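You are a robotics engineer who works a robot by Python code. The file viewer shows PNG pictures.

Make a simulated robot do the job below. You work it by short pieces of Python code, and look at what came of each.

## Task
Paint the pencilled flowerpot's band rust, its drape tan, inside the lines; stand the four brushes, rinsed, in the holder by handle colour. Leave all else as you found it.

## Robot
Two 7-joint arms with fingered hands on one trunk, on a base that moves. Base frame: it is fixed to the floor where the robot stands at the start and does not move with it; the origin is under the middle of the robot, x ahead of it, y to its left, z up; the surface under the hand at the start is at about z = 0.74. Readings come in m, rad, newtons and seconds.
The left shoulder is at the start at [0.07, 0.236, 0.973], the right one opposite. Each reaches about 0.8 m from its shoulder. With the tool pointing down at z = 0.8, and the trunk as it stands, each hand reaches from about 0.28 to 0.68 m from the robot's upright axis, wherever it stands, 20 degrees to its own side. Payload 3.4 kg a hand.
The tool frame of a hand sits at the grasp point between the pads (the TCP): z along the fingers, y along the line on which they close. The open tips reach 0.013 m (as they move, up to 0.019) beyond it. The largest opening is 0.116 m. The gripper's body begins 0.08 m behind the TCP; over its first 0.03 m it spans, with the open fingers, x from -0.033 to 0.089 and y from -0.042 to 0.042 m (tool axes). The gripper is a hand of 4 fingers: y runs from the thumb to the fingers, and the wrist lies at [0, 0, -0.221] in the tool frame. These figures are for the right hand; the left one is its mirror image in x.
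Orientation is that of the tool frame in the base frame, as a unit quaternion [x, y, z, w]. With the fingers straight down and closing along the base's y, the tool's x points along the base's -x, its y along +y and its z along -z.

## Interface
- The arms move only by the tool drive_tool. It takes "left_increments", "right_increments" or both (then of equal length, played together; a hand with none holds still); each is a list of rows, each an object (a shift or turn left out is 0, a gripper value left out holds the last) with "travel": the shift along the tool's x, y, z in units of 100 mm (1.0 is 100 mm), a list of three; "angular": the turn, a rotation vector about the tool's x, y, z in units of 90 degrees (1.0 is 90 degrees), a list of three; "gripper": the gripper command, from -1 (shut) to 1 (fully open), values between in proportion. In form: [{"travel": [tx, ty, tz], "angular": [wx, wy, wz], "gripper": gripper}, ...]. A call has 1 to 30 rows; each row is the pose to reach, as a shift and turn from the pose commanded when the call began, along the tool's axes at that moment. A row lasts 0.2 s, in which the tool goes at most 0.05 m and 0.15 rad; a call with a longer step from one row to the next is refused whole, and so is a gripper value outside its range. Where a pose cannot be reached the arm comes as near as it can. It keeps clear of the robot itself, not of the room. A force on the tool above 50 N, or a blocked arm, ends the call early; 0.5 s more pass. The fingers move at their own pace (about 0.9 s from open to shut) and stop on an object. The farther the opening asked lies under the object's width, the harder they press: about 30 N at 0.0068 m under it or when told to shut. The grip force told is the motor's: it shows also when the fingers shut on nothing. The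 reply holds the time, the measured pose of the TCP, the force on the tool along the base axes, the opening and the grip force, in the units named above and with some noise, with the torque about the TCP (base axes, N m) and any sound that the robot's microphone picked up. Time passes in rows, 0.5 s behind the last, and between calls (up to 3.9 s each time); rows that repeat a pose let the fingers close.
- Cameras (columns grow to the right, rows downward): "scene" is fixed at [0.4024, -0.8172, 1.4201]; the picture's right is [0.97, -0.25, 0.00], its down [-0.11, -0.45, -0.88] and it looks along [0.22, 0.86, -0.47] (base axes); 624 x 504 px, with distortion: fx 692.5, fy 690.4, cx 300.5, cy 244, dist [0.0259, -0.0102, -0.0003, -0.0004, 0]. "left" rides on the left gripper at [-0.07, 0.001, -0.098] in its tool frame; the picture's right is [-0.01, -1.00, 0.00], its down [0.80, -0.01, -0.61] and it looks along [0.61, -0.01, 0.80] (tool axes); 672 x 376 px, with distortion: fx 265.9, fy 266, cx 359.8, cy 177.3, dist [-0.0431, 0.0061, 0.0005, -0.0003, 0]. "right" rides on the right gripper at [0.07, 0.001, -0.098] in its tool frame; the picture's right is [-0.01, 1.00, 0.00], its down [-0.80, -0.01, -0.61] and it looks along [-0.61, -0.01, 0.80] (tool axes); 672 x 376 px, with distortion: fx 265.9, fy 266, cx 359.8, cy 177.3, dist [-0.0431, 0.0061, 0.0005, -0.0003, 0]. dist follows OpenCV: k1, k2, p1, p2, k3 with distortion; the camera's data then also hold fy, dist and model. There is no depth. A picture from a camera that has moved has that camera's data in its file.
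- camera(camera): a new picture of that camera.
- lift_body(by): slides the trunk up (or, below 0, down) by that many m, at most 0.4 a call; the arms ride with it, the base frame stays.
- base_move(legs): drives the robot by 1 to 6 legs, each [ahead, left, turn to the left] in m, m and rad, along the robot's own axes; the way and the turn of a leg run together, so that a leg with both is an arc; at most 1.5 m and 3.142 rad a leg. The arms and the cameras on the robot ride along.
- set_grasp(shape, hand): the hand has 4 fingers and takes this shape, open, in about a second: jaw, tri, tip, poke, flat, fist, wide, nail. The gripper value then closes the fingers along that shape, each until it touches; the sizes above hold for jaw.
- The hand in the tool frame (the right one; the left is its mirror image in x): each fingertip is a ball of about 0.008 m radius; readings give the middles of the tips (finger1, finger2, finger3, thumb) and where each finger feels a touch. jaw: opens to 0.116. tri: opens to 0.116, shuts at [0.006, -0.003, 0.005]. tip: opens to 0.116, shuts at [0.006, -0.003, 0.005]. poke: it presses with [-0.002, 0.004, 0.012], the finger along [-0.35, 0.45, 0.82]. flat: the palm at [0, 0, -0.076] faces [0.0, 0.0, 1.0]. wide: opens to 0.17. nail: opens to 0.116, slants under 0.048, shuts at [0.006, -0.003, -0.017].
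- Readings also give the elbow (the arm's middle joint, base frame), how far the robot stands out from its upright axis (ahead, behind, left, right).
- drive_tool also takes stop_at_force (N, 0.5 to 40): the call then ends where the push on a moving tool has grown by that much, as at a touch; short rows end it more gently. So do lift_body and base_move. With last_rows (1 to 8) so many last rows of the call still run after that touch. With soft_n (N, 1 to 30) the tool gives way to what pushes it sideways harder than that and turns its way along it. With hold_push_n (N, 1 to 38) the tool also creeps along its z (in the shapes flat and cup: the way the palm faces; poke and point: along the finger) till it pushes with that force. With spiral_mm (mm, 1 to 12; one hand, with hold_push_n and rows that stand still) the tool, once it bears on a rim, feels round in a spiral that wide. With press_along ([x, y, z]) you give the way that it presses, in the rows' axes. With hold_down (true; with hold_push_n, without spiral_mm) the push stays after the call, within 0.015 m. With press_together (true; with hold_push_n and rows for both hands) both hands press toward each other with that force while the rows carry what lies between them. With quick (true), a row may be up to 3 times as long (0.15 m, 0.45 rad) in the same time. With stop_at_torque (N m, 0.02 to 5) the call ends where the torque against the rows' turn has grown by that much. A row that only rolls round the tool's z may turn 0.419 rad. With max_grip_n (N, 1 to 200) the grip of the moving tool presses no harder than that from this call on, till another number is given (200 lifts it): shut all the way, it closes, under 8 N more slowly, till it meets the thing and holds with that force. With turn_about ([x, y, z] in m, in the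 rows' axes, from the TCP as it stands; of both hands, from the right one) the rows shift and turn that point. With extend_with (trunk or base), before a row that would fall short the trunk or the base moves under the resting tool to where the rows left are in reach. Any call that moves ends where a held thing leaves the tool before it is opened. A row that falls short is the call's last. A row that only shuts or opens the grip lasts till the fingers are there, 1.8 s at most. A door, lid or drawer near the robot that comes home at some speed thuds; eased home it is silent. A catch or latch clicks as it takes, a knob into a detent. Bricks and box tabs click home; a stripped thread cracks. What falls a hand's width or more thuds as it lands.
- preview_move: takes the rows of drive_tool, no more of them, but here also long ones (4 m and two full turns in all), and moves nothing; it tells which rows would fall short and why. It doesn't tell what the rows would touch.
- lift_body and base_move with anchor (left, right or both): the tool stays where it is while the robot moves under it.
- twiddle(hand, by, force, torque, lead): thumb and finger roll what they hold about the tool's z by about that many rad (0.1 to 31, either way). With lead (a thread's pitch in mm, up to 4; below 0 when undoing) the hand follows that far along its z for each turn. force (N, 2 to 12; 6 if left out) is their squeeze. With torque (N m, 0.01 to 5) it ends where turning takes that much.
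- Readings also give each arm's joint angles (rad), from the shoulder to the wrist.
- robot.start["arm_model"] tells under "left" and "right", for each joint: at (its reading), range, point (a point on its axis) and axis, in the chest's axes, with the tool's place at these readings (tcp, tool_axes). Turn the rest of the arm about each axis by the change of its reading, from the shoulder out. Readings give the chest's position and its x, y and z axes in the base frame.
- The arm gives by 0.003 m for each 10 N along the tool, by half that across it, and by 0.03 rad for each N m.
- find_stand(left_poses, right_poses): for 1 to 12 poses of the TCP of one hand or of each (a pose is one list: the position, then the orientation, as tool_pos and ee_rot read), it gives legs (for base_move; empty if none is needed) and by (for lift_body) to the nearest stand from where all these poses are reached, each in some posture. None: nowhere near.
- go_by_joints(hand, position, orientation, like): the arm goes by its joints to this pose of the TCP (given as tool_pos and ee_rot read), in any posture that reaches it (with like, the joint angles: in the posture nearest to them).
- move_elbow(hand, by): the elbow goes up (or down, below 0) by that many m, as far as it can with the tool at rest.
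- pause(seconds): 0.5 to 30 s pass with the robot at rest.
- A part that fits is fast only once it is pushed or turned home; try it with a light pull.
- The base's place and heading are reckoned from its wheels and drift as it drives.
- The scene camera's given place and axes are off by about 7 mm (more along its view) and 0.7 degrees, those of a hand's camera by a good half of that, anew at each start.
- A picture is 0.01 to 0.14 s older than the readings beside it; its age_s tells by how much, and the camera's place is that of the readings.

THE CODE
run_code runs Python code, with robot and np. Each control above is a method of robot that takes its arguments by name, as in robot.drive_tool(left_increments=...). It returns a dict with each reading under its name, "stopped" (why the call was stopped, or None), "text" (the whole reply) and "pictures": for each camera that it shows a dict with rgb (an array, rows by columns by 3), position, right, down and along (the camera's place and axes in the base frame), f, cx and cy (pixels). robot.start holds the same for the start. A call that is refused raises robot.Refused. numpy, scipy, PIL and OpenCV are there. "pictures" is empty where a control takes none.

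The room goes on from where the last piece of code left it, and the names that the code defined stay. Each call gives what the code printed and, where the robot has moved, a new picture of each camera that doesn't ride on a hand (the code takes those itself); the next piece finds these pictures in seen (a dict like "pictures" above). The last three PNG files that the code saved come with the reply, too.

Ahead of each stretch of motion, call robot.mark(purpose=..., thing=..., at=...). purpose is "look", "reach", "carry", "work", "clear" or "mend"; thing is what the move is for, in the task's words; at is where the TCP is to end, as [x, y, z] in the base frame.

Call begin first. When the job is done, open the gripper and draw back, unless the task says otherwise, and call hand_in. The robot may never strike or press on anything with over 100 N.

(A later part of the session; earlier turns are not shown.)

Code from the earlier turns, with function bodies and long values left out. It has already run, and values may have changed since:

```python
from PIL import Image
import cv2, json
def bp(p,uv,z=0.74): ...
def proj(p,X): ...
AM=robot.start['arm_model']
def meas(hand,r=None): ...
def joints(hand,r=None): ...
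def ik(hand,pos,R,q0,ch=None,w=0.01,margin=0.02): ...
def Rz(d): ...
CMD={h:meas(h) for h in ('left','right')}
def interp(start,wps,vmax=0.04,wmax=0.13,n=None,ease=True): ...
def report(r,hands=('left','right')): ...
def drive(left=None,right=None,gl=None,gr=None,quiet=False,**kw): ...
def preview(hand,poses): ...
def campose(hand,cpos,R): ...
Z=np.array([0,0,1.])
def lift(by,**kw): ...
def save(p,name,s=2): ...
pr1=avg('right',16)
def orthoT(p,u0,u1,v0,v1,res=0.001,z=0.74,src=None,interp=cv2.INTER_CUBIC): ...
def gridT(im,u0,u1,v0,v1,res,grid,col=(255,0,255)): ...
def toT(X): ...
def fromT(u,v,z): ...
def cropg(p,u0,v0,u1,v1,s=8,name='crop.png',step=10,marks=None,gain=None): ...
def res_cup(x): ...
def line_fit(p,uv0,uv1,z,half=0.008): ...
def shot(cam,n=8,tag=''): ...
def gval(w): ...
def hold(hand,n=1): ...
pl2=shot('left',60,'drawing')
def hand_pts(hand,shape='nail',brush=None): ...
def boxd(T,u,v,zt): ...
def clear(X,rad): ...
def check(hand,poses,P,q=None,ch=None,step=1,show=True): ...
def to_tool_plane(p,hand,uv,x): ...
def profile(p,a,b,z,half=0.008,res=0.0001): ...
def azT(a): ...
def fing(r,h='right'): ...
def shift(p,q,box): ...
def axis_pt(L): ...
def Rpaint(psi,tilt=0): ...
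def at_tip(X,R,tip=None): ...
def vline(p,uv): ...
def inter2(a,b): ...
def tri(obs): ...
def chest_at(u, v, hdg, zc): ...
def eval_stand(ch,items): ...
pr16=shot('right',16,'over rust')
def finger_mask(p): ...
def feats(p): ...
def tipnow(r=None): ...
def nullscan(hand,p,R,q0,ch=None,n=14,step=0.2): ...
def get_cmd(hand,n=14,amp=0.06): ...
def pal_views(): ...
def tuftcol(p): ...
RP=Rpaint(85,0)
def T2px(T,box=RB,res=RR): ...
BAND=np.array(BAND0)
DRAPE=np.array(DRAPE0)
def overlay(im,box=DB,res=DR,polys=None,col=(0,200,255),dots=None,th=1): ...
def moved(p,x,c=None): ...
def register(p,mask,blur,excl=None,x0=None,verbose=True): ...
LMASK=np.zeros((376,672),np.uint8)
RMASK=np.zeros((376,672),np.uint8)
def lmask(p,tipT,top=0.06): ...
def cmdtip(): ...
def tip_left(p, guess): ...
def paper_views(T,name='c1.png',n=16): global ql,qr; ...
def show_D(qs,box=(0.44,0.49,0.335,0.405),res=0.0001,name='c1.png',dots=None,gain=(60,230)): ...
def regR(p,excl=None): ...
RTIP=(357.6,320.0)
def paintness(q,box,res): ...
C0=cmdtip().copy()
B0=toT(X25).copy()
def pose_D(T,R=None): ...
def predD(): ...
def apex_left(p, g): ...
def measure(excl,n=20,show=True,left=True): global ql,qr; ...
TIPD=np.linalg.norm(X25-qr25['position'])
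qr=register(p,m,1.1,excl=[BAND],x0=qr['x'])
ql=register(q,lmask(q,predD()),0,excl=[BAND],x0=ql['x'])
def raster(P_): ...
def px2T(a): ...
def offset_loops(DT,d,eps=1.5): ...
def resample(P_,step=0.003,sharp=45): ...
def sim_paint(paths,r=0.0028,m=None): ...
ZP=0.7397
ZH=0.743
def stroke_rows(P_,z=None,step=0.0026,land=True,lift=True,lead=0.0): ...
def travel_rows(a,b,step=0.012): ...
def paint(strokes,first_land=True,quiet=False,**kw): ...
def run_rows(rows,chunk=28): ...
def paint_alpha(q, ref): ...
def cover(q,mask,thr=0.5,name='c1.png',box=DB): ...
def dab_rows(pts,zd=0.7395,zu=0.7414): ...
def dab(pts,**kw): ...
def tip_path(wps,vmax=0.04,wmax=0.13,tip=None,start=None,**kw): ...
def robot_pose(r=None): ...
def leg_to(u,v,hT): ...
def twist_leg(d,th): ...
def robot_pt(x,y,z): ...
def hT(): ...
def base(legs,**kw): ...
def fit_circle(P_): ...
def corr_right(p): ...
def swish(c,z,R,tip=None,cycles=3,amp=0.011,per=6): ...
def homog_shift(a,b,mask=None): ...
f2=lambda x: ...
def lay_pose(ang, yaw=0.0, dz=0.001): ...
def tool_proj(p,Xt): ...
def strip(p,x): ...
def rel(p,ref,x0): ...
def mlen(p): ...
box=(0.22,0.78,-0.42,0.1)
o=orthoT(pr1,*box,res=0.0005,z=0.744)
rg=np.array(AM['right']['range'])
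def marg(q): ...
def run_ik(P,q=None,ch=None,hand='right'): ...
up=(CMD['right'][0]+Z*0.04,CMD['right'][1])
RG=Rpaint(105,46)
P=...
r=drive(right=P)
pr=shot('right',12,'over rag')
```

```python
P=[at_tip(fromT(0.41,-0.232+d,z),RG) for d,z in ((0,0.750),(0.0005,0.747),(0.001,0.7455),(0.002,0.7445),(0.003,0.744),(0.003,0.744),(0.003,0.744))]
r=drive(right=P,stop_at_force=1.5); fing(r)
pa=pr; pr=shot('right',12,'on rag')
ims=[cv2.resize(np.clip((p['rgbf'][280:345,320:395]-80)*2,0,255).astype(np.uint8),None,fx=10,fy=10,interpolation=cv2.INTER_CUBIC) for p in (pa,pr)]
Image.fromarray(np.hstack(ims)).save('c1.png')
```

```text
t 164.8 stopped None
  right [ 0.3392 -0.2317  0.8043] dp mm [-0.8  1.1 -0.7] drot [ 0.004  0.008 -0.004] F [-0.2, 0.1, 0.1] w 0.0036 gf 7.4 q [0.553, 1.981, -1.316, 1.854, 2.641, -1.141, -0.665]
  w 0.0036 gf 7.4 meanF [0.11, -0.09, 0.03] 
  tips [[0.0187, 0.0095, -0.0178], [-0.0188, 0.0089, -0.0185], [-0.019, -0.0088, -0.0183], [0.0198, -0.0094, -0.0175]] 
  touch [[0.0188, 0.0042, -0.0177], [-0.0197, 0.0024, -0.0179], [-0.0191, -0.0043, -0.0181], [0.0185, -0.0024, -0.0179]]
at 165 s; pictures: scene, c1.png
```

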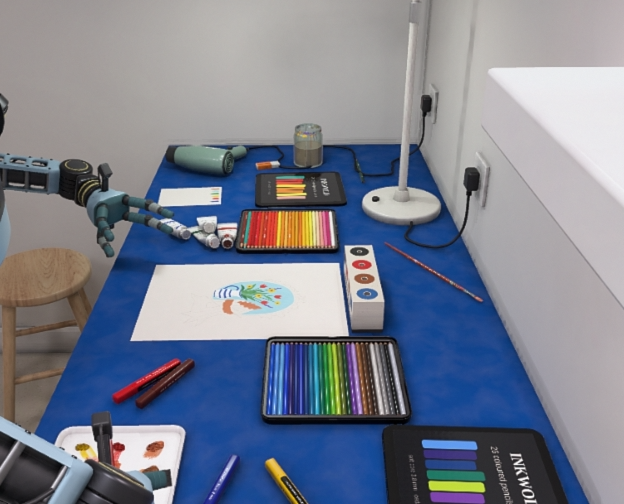

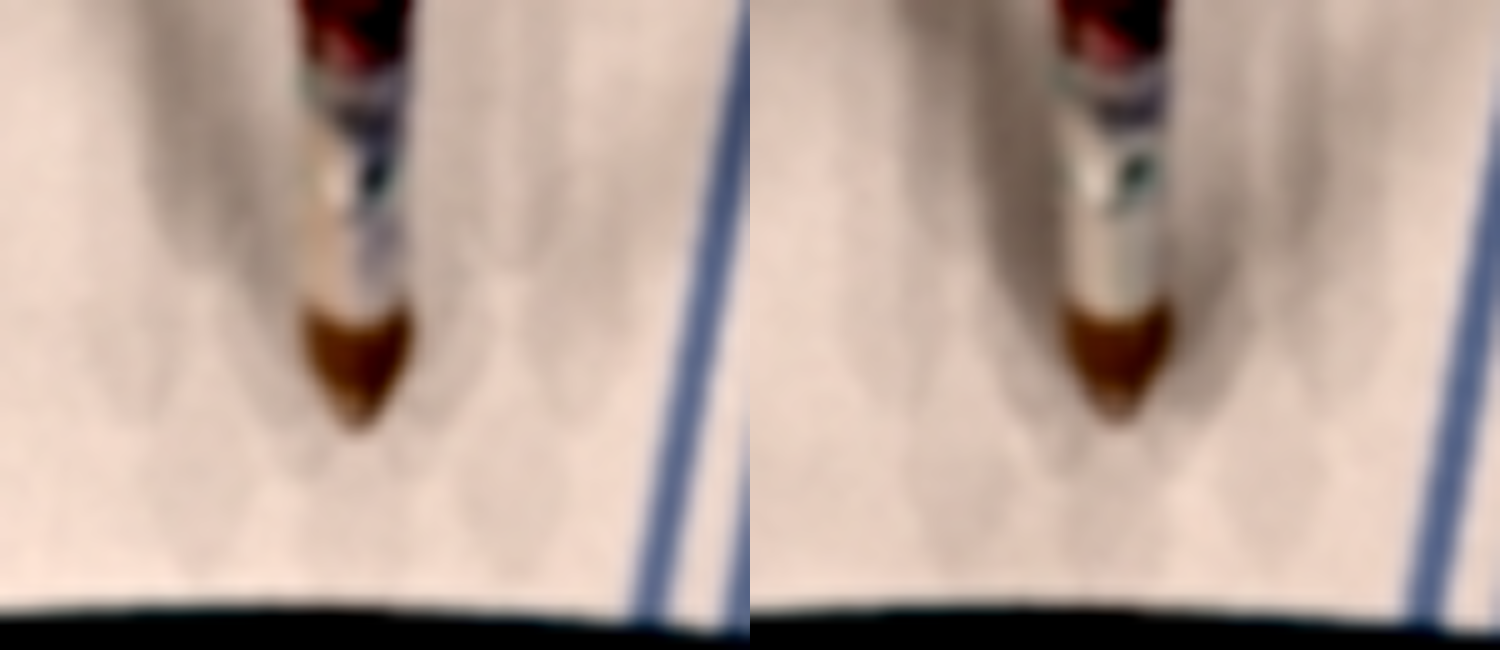

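```python
P=[at_tip(fromT(0.41-0.27*d,-0.232+d,z),RG) for d,z in ((0.005,0.7432),(0.007,0.7425),(0.010,0.742),(0.013,0.742),(0.016,0.742),(0.016,0.742),(0.016,0.742))]
r=drive(right=P,stop_at_force=1.5); fing(r)
pb=pr; pr=shot('right',12,'on rag')
ims=[cv2.resize(np.clip((p['rgbf'][280:345,320:395]-50)*1.5,0,255).astype(np.uint8),None,fx=8,fy=8,interpolation=cv2.INTER_CUBIC) for p in (pa,pb,pr)]
Image.fromarray(np.hstack(ims)).save('c1.png')
```

```text
t 166.4 stopped None
  right [ 0.338  -0.2177  0.8021] dp mm [-1.   1.4 -0.9] drot [ 0.004  0.006 -0.006] F [-0.2, 0.3, 0.2] w 0.0036 gf 7.0 q [0.552, 1.986, -1.319, 1.902, 2.634, -1.1, -0.644]
  w 0.0036 gf 7.0 meanF [-0.22, 0.01, 0.16] 
  tips [[0.0187, 0.0095, -0.0178], [-0.0188, 0.0089, -0.0185], [-0.019, -0.0088, -0.0183], [0.0198, -0.0094, -0.0175]] 
  touch [[0.0195, 0.0033, -0.0184], [-0.0192, 0.0039, -0.0181], [-0.0192, -0.004, -0.0185], [0.0179, -0.0031, -0.0184]]
at 166 s; pictures: scene, c1.png
```

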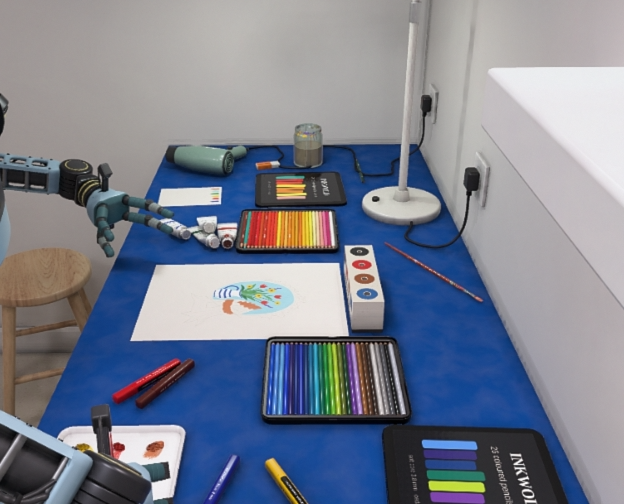

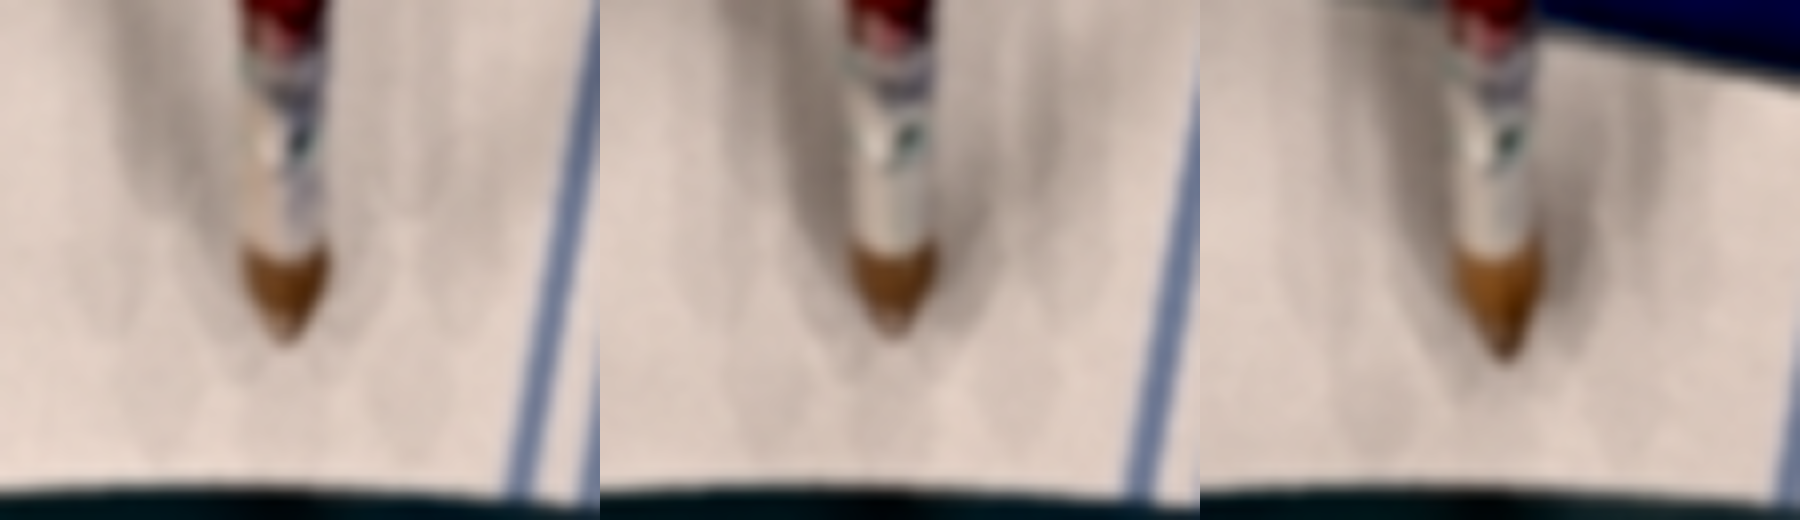

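```python
seq=((0.021,0.742),(0.026,0.742),(0.028,0.746),(0.012,0.750),(-0.008,0.748),(-0.010,0.744),(-0.006,0.7422),(-0.001,0.7418),(0.004,0.7418),(0.009,0.7418),(0.014,0.7418),(0.019,0.7418),(0.024,0.742),(0.028,0.746),(0.034,0.754))
P=[at_tip(fromT(0.41-0.27*d,-0.232+d,z),RG) for d,z in seq]
r=drive(right=P); fing(r)
pc=pr; pr=shot('right',12,'after rag')
ims=[cv2.resize(np.clip((p['rgbf'][280:345,320:395]-50)*1.5,0,255).astype(np.uint8),None,fx=8,fy=8,interpolation=cv2.INTER_CUBIC) for p in (pa,pc,pr)]
Image.fromarray(np.hstack(ims)).save('c1.png'); save(pr,'r.png')
for p in (pa,pb,pc,pr): print(np.round(p['rgbf'][313:318,353:358].mean((0,1))),np.round(p['rgbf'][330:336,375:380].mean((0,1))))
```

```text
t 170.0 stopped None
  right [ 0.3374 -0.1991  0.8145] dp mm [-1.3  1.4 -0.5] drot [ 0.004  0.006 -0.006] F [-0.8, 0.4, -0.9] w 0.0036 gf 6.9 q [0.567, 2.028, -1.304, 1.991, 2.623, -1.072, -0.592]
  w 0.0036 gf 6.9 meanF None 
  tips [[0.0187, 0.0095, -0.0178], [-0.019, 0.0084, -0.0195], [-0.019, -0.0088, -0.0183], [0.0198, -0.0094, -0.0175]] 
  touch [[0.0185, 0.0025, -0.0178], [-0.0198, 0.0034, -0.0187], [-0.019, -0.0042, -0.0181], [0.019, -0.0041, -0.0183]]
[117.  91.  69.] [199. 187. 179.]
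[116.  91.  71.] [198. 185. 177.]
[133. 102.  75.] [194. 181. 174.]
[159. 122.  84.] [203. 190. 183.]
at 170 s; pictures: scene, c1.png, r.png
```

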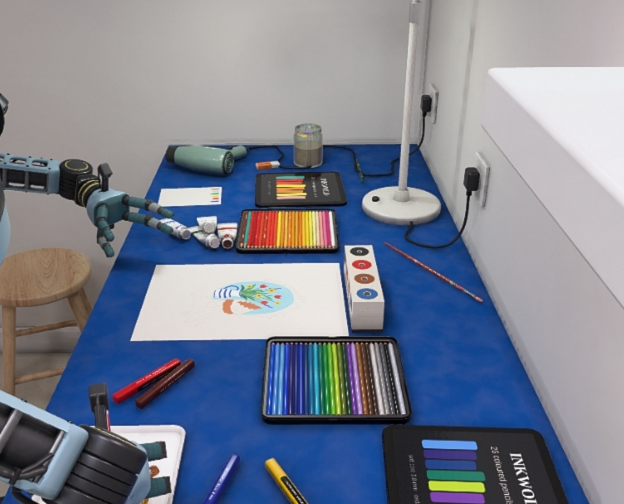

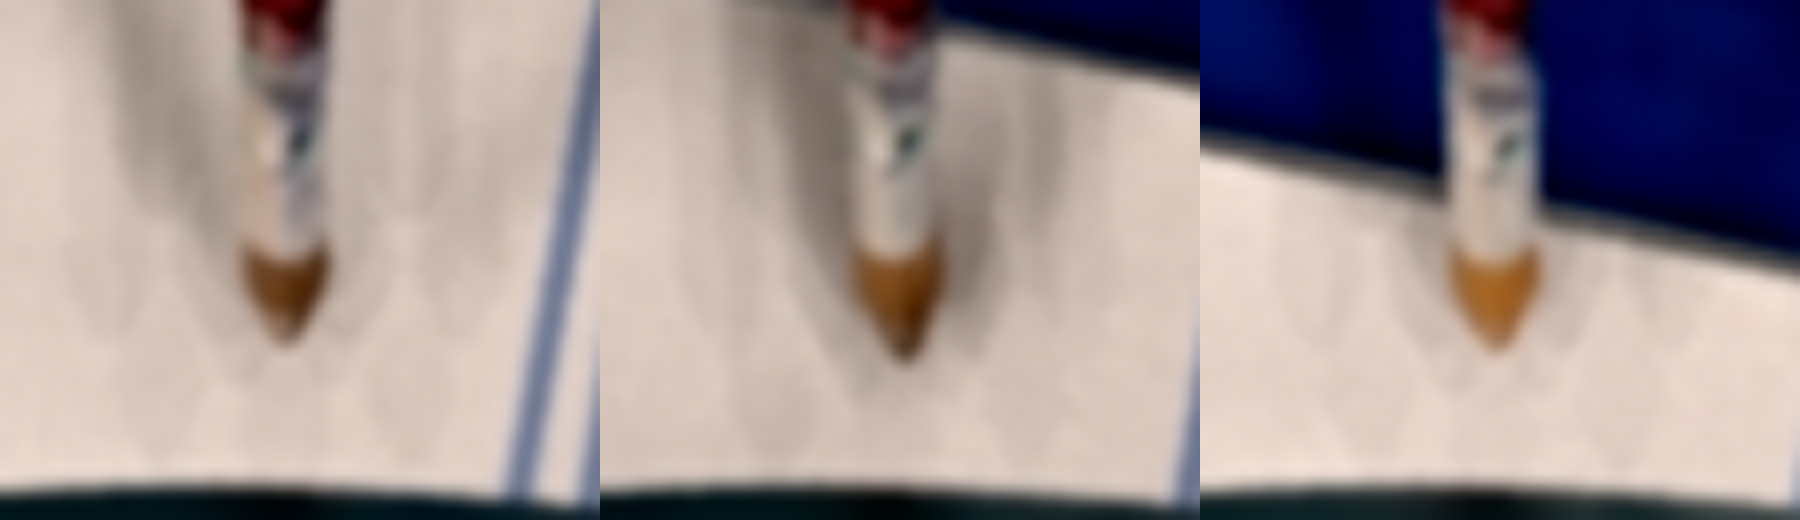

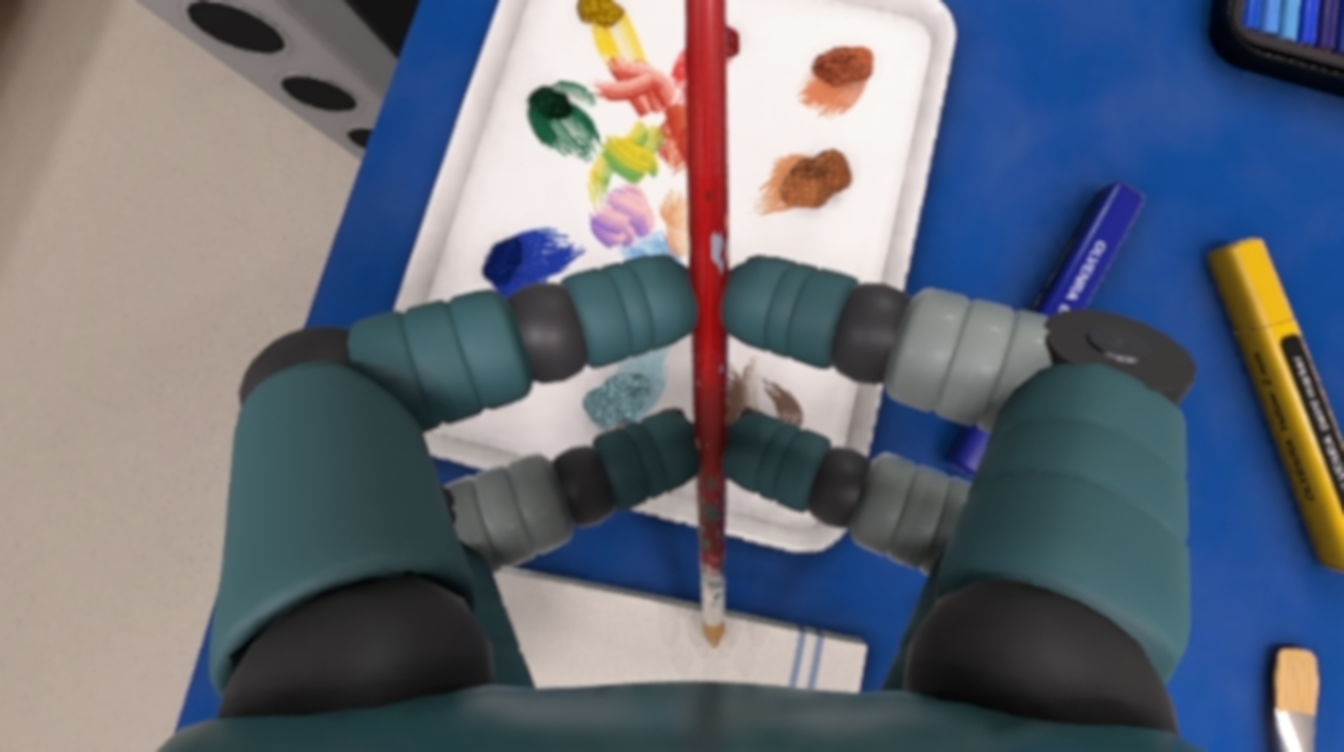

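```python
for uv in ((409,89),(422,33)): print(toT(bp(corr_right(pr),uv,0.745)),toT(bp(pr,uv,0.745)))
print(np.round(pr16['rgbf'][309:314,355:360].mean((0,1))),np.round(pr16['rgbf'][330:336,375:380].mean((0,1))))
TAN=np.ravel(toT(bp(corr_right(pr),(409,89),0.745)))[:2]
RG2=Rpaint(102,40)
P=tip_path([((0.402,-0.17,0.772),RG),((TAN[0],TAN[1]-0.02,0.770),RG2),((TAN[0],TAN[1]-0.002,0.754),RG2)],vmax=0.033)
print(len(P),preview('right',P)[:60])
robot.mark(purpose='work',thing='load the red brush with tan paint',at=[float(x) for x in P[-1][0]])
r=drive(right=P); fing(r)
pr=shot('right',12,'over tan'); pl=shot('left',12,'over tan')
cropg(pr,300,265,410,345,s=8,name='c1.png'); cropg(pl,485,0,565,45,s=12,name='c2.png')
```

```text
[ 0.3968 -0.037   0.745 ] [ 0.3938 -0.0334  0.745 ]
[0.3966 0.0095 0.745 ] [0.3936 0.0137 0.745 ]
[152. 115.  77.] [232. 220. 217.]
7 every row is in reach
right fingertips at the last pose, as 
t 172.0 stopped None
  right [ 0.3786 -0.0513  0.824 ] dp mm [ 0.3  0.9 -0.1] drot [ 0.002  0.006 -0.004] F [0.8, 0.0, -1.0] w 0.0035 gf 6.9 q [0.522, 1.838, -1.136, 2.278, 2.505, -0.756, -0.183]
  w 0.0035 gf 6.9 meanF None 
  tips [[0.0187, 0.0095, -0.0178], [-0.0198, 0.0091, -0.0179], [-0.019, -0.0088, -0.0183], [0.0198, -0.0094, -0.0175]] 
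  touch [[0.0187, 0.0031, -0.0186], [-0.0193, 0.0031, -0.0183], [-0.019, -0.004, -0.0178], [0.0187, -0.004, -0.0179]]
at 172 s; pictures: scene, c1.png, c2.png
```

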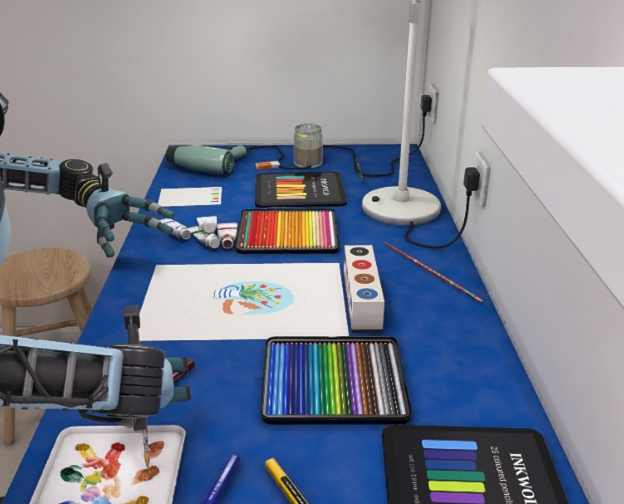

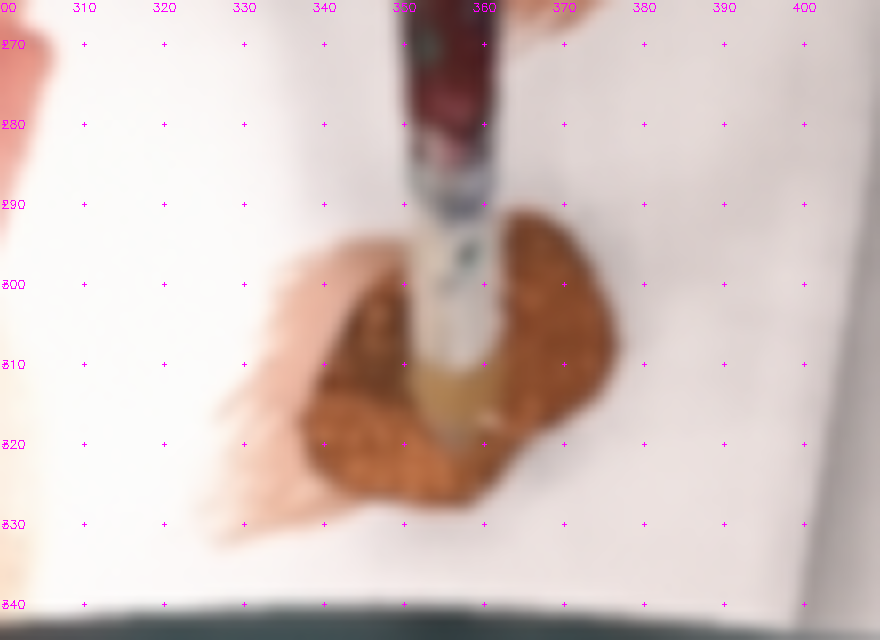

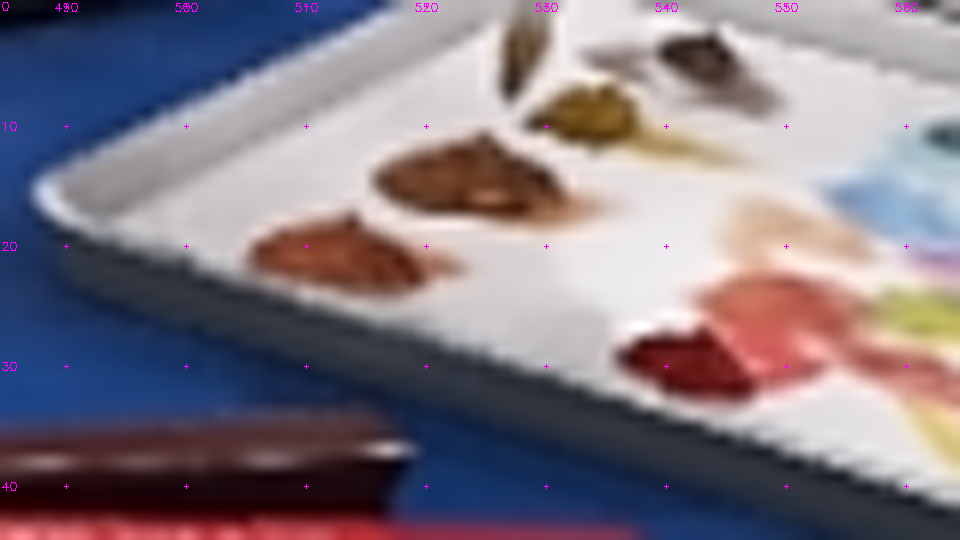

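```python
seq=((-0.002,0.749),(-0.001,0.746),(0,0.7445),(0.001,0.744),(0.002,0.744),(0.003,0.744),(0.004,0.744),(0.005,0.7445),(0.006,0.749),(0.009,0.758),(0.014,0.768))
P=[at_tip(fromT(TAN[0],TAN[1]+d,z),RG2) for d,z in seq]
r=drive(right=P); fing(r)
pr=shot('right',12,'tan loaded'); pl=shot('left',12,'tan loaded')
cropg(pr,300,265,410,345,s=8,name='c1.png')
print(np.round(pr['rgbf'][313:318,354:359].mean((0,1))))
```

```text
t 174.6 stopped None
  right [ 0.3824 -0.0366  0.8388] dp mm [0.2 0.1 0.7] drot [ 0.002  0.006 -0.004] F [-0.3, 0.4, 0.3] w 0.0035 gf 6.9 q [0.531, 1.838, -1.082, 2.325, 2.47, -0.745, -0.082]
  w 0.0035 gf 6.9 meanF None 
  tips [[0.0187, 0.0095, -0.0178], [-0.0198, 0.0091, -0.0179], [-0.019, -0.0088, -0.0183], [0.0198, -0.0094, -0.0175]] 
  touch [[0.0189, 0.003, -0.0178], [-0.0187, 0.0033, -0.0186], [-0.0187, -0.0037, -0.018], [0.0188, -0.0045, -0.0176]]
[185. 123.  95.]
at 175 s; pictures: scene, c1.png
```

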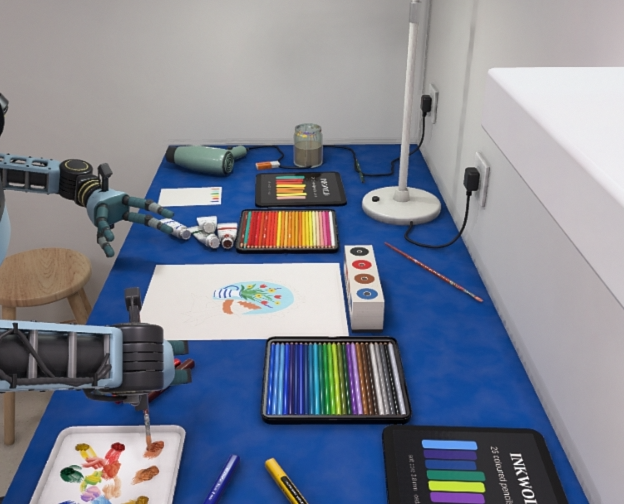

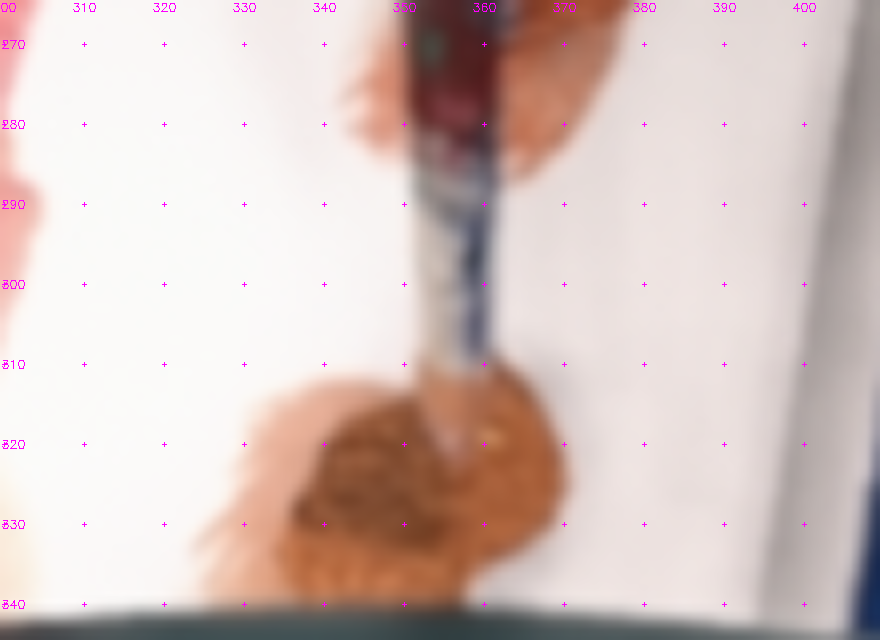

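```python
print(np.round(np.array(DRAPE)*1000,1).tolist()); print('perimeter',np.linalg.norm(np.diff(np.vstack([DRAPE,DRAPE[:1]]),axis=0),axis=1).sum())
box=(0.37,0.49,0.30,0.43)
o=orthoT(pl2,*box,res=0.0001); o=np.clip((o.astype(float)-150)/(240-150)*255,0,255).astype(np.uint8)
Image.fromarray(gridT(o,*box,0.0001,0.01)).save('c1.png')
Image.fromarray(gridT(overlay(o,box,0.0001),*box,0.0001,0.01)).save('c2.png')
def Rroll(psi,roll,tilt=0): return Rpaint(psi,tilt)@Rz(roll)
for roll in (-35,35): print(roll,toT(Rroll(85,roll)[:,0]))
```

```text
[[466.0, 346.7], [453.0, 343.2], [440.0, 339.8], [430.0, 332.5], [423.5, 318.5], [412.0, 306.8], [414.8, 319.0], [413.5, 327.7], [402.0, 321.2], [389.3, 317.5], [399.0, 329.0], [403.0, 337.3], [392.0, 343.0], [380.5, 349.6], [392.5, 352.1], [399.3, 356.2], [397.7, 369.5], [399.8, 381.5], [399.2, 393.5], [392.5, 406.0], [390.0, 420.3], [399.0, 410.0], [407.5, 406.5], [418.0, 409.0], [425.3, 400.0], [435.0, 396.3], [448.0, 395.6], [461.5, 394.6], [458.7, 391.1], [440.0, 387.3], [425.4, 385.0], [424.0, 376.5], [424.1, 367.6], [434.0, 367.1], [444.5, 370.8], [455.0, 378.0], [454.7, 371.0], [456.2, 361.0], [460.0, 352.8]]
perimeter 0.46180945060525924
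-35 [-0.5714  0.05    0.8192]
35 [ 0.5714 -0.05    0.8192]
at 175 s; pictures: c1.png, c2.png
```

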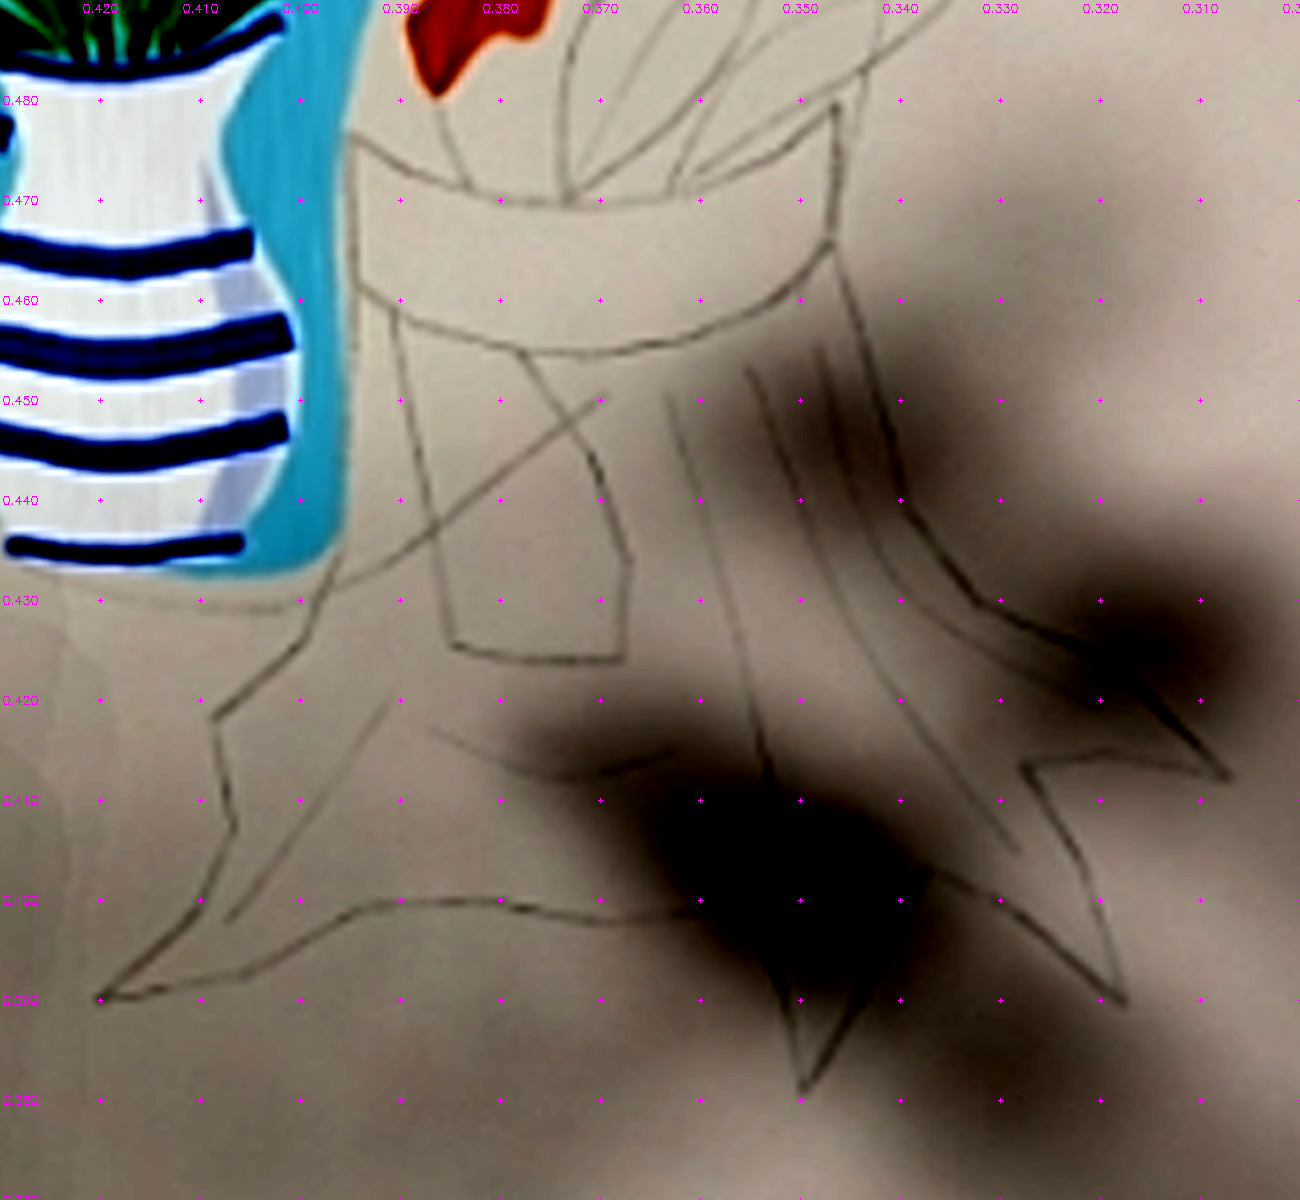

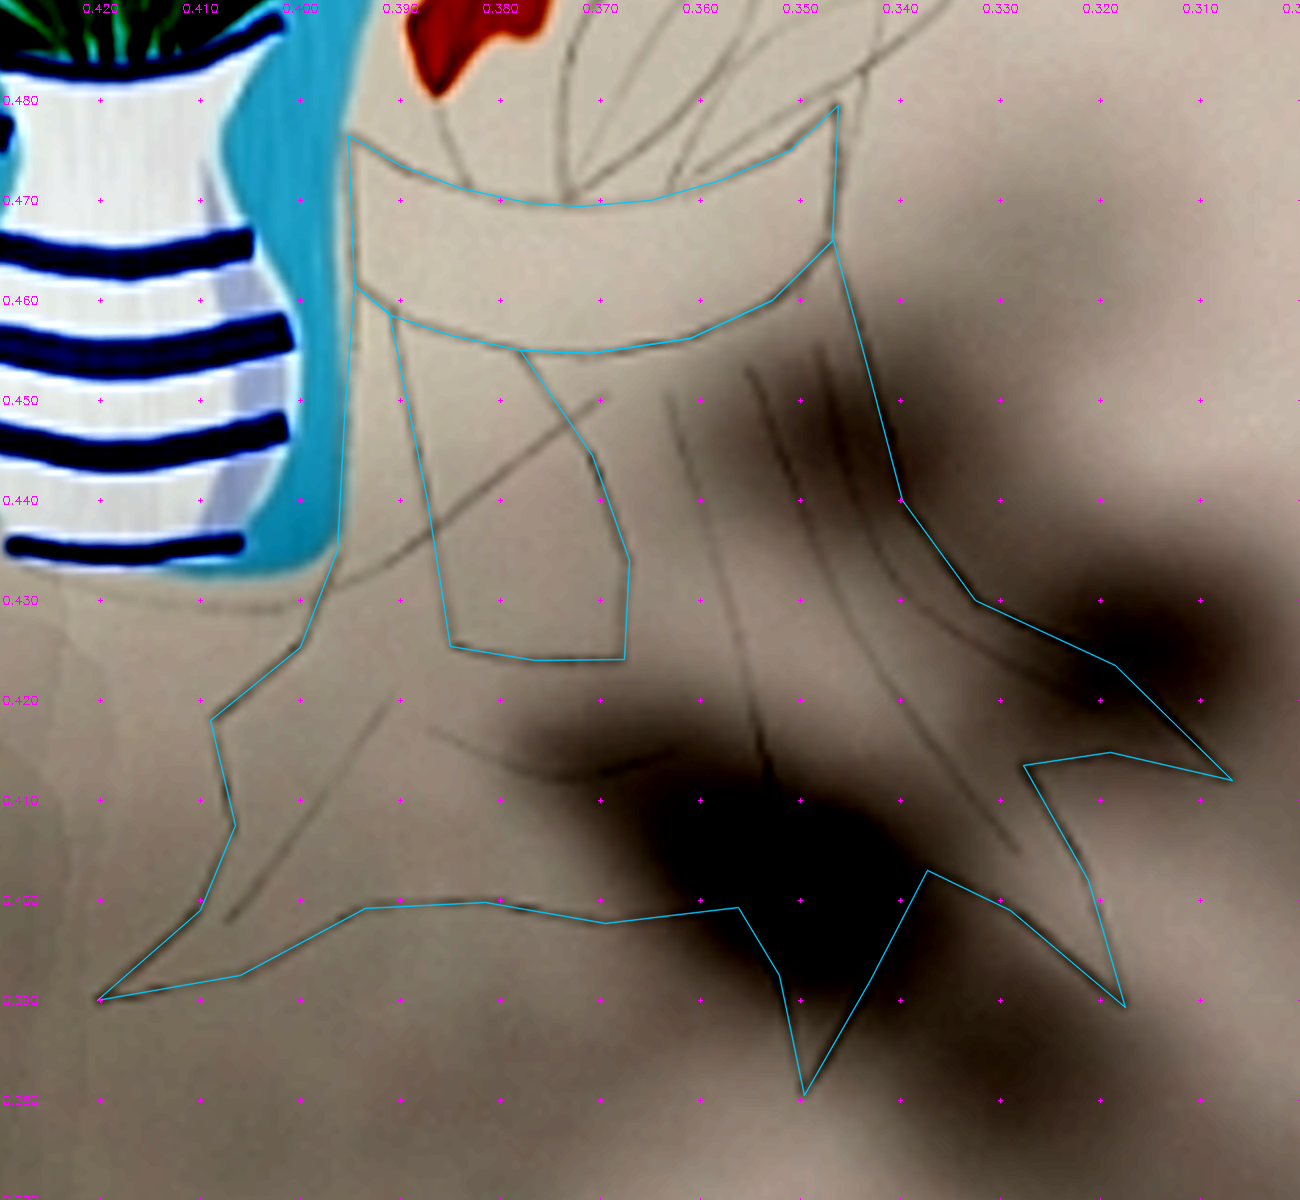

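```python
RP0=RP.copy(); RS=Rroll(85,30)
P=tip_path([((0.41,0.06,0.79),Rroll(98,6,34)),((0.42,0.22,0.78),Rroll(90,20,14)),((0.42,0.33,0.76),RS),((0.42,0.348,0.7475),RS)],vmax=0.038)
ext=[at_tip(fromT(u,v,0.74),RS) for u,v in ((0.385,0.30),(0.38,0.42),(0.465,0.40),(0.465,0.34))]
print(len(P),preview('right',P+ext)[:100]); q=check('right',P+ext,hand_pts('right',brush=(-0.107,0.092,-0.018)),step=2)
lp,lR=meas('left'); LPts=lp+hand_pts('left','open')[:,:3]@lR.T
for p,R in ext:
    X=p+hand_pts('right',brush=(-0.107,0.092,-0.018))[:,:3]@R.T; print('min dist to left hand',np.linalg.norm(X[:,None]-LPts[None],axis=2).min().round(3))
```

```text
11 every row is in reach
right fingertips at the last pose, as now bent (base frame): [[0.603, 0.192, 0
0 [0.386 0.073 0.844] [ 0.53  1.78 -1.04  2.32  2.44 -0.73  0.02] 0.0 0.0 elb [ 0.23 -0.29  1.13] {'table': 0.028}
2 [0.41  0.133 0.867] [ 0.56  1.58 -0.95  2.31  2.28 -0.69  0.39] 0.0 0.0 elb [ 0.26 -0.28  1.08] {'table': 0.045}
4 [0.432 0.195 0.87 ] [ 0.58  1.33 -0.99  2.21  2.24 -0.57  0.55] 0.0 0.0 elb [ 0.29 -0.26  1.03] {'table': 0.039}
6 [0.455 0.258 0.873] [ 0.58  1.1  -1.04  2.1   2.23 -0.42  0.64] 0.0 0.0 elb [ 0.32 -0.22  0.98] {'table': 0.036}
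8 [0.469 0.318 0.859] [ 0.44  0.8  -0.96  1.91  2.32 -0.37  0.5 ] 0.0 0.0 elb [ 0.31 -0.17  0.91] {'table': 0.021}
10 [0.475 0.362 0.84 ] [ 0.39  0.58 -0.93  1.74  2.34 -0.38  0.4 ] 0.0 0.0 elb [ 0.31 -0.12  0.88] {'table': 0.004}
12 [0.435 0.434 0.833] [ 0.45  0.4  -1.09  1.67  2.28 -0.21  0.39] 0.0 0.0 elb [ 0.31 -0.07  0.86] {'table': -0.004}
14 [0.52  0.354 0.833] [ 0.45  0.54 -0.89  1.56  2.41 -0.5   0.35] 0.0 0.0 elb [ 0.32 -0.11  0.88] {'table': -0.004}
worst {'table': -0.004, 'cup': 0.252, 'sharp': 0.301, 'holder': 0.095, 'wall': 0.344}
min dist to left hand 0.215
min dist to left hand 0.138
min dist to left hand 0.203
min dist to left hand 0.249
at 175 s; pictures: scene
```

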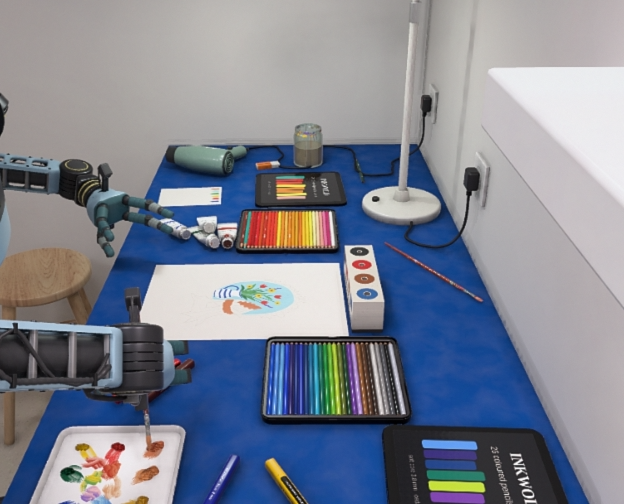

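```python
RS=Rroll(85,30,4)
P=tip_path([((0.41,0.06,0.79),Rroll(98,6,34)),((0.42,0.22,0.78),Rroll(90,20,16)),((0.42,0.33,0.76),RS),((0.42,0.348,0.7475),RS)],vmax=0.036)
print(preview('right',P)[:30])
robot.mark(purpose='work',thing='paint the drape tan',at=[float(x) for x in P[-1][0]])
r=drive(right=P+[P[-1]]); fing(r)
pr=shot('right',20,'over drape'); pl=shot('left',20,'over drape')
save(pr,'r.png'); cropg(pr,320,280,400,350,s=10,name='c1.png'); cropg(pl,290,30,410,130,s=8,name='c2.png')
print(qr['x'],ql['x'],RTIP,TIPD,C0,B0,ZH,ZP)
```

```text
every row is in reach
right fi
t 178.1 stopped None
  right [0.5536 0.2387 0.8386] dp mm [ 2.3 -1.6 -0. ] drot [ 0.002  0.002 -0.006] F [-0.3, -0.1, -0.5] w 0.0034 gf 6.7 q [0.433, 0.593, -0.955, 1.772, 2.114, -0.335, 0.658]
  w 0.0034 gf 6.7 meanF None 
  tips [[0.0187, 0.0095, -0.0178], [-0.0198, 0.0091, -0.0179], [-0.019, -0.0088, -0.0183], [0.0198, -0.0094, -0.0175]] 
  touch [[0.0193, 0.0025, -0.0173], [-0.0184, 0.0029, -0.0178], [-0.0188, -0.0028, -0.0185], [0.0183, -0.0022, -0.0186]]
[ 0.0051  0.0043  0.0049 -0.0062 -0.009   0.0095] [-0.0038  0.0106  0.0007  0.0019  0.0006 -0.0004] (357.6, 320.0) 0.1927203316863372 [0.464  0.3828 0.7417] [0.467  0.3914 0.7429] 0.743 0.7397
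at 178 s; pictures: scene, r.png, c1.png, c2.png
```

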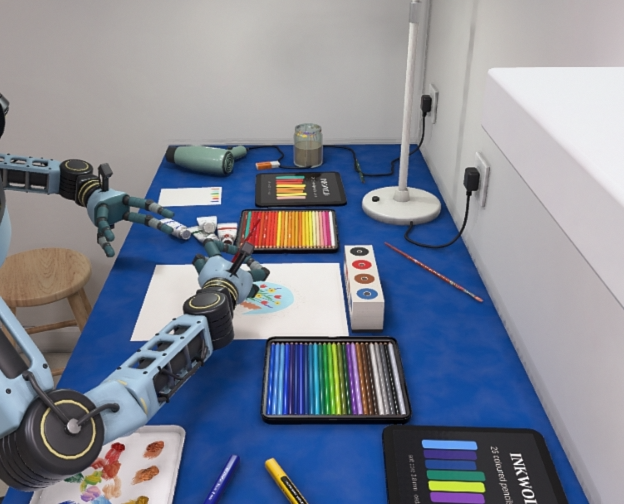

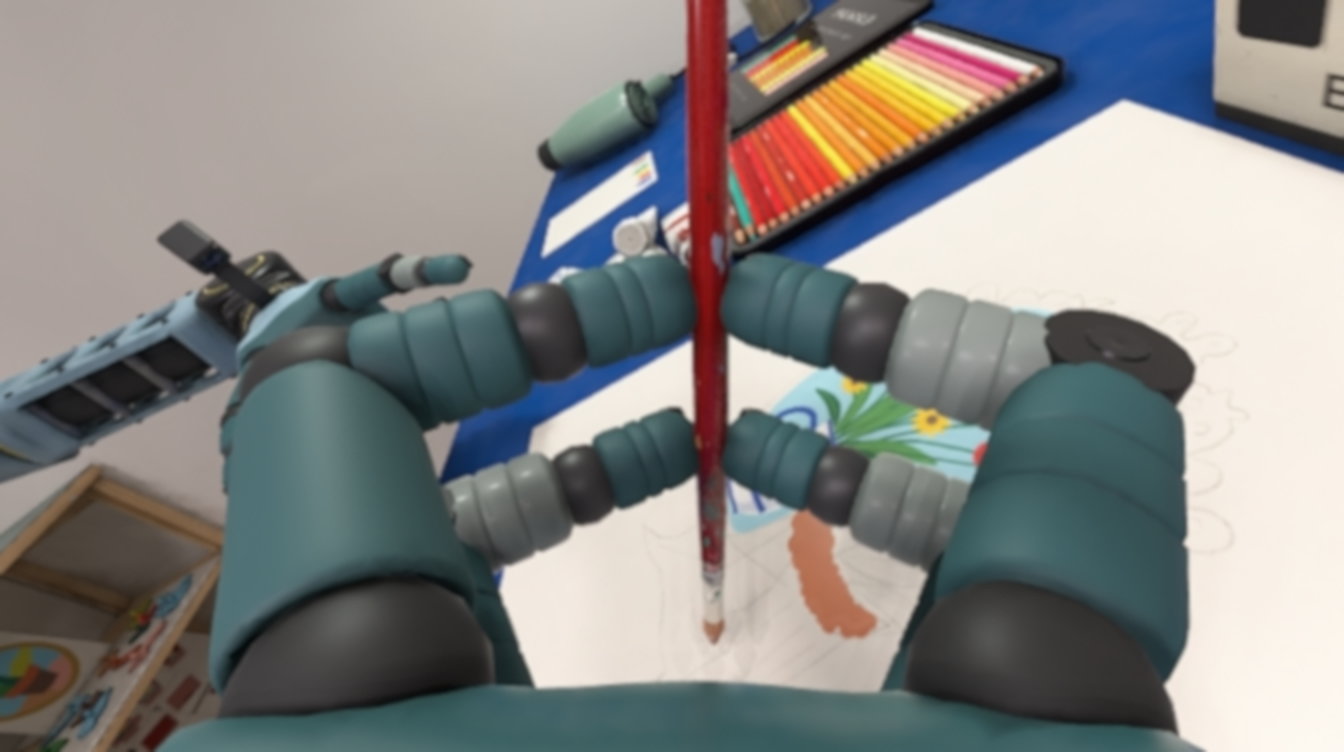

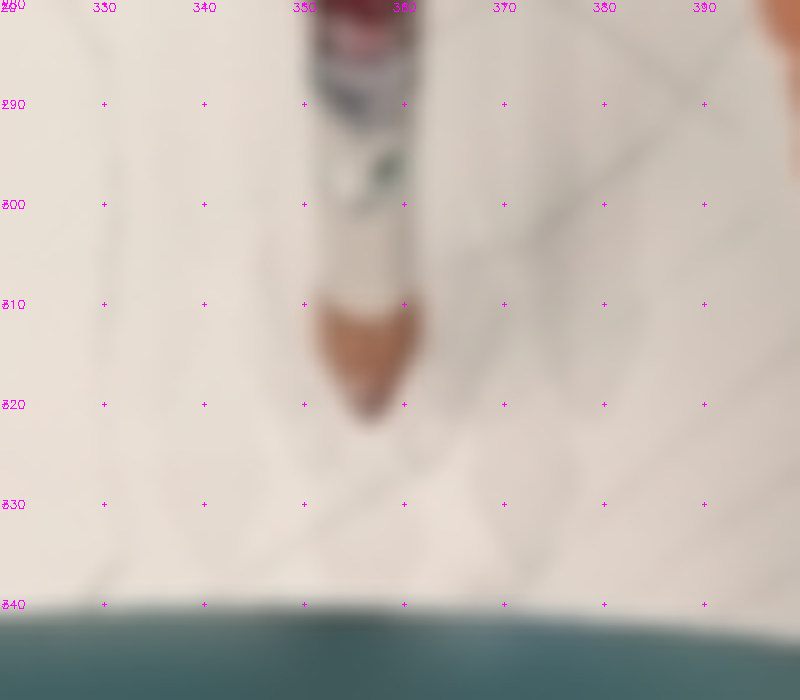

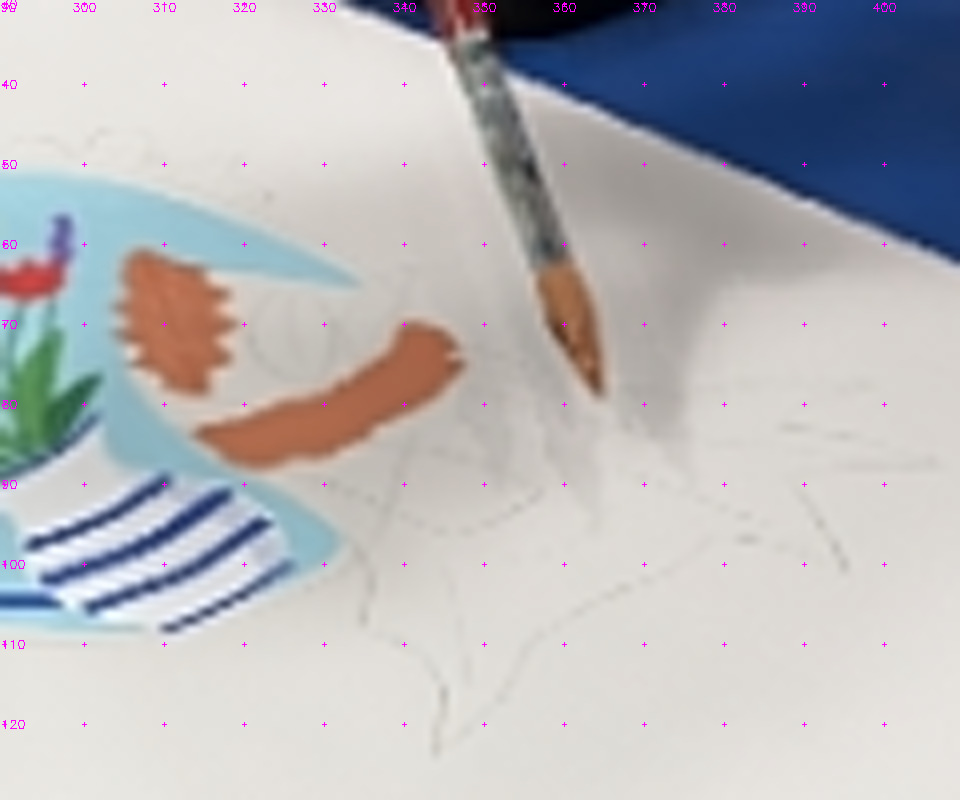

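```python
def lmask(p,tipT,top=0.06):
    m=LMASK.copy(); ax=CMD['right'][1][:,0]; a=np.ravel(proj(p,fromT(*tipT)-ax*0.004)); b=np.ravel(proj(p,fromT(*tipT)+ax*0.12))
    cv2.line(m,tuple(int(v) for v in a),tuple(int(v) for v in b),0,18); return m
RTIP=(356.6,322.6); RP=RS
qlo=ql; qro=qr
T=cmdtip()+np.array([0.003,0.005,0.001])
ql=register(pl,lmask(pl,T),0,excl=[BAND],x0=None); ql=register(pl,lmask(pl,T),0,excl=[BAND],x0=ql['x'])
m=RMASK.copy(); m[315:332,346:368]=0
qr=register(pr,m,1.1,excl=[BAND],x0=qro['x']+np.array([0,-0.0036,0,0,0,0])); qr=register(pr,m,1.1,excl=[BAND],x0=qr['x'])
X,e=tri([(ql,(364.6,79.6)),(qr,RTIP)]); print('tri',toT(X),e,'cmd',cmdtip(),'dist',np.linalg.norm(X-qr['position']))
show_D([qr,ql],box=(0.37,0.49,0.30,0.43),res=0.00015,gain=(120,245))
```

```text
reg [-2.95  9.35 -0.41 -0.21  1.55 -3.12] ncc 0.971 n 9837
reg [-3.11  9.53 -0.27 -0.13  1.95 -3.57] ncc 0.971 n 9677
reg [  7.24   5.02   2.5   -1.8  -12.33   5.63] ncc 0.962 n 10872
reg [  7.26   5.     2.61  -2.37 -10.76   5.98] ncc 0.962 n 10828
tri [0.4253 0.3545 0.7495] [array([0.3, 0. ]), array([ 0.3, -0.5])] cmd [0.42   0.348  0.7475] dist 0.1944003245103361
at 178 s; pictures: c1.png
```

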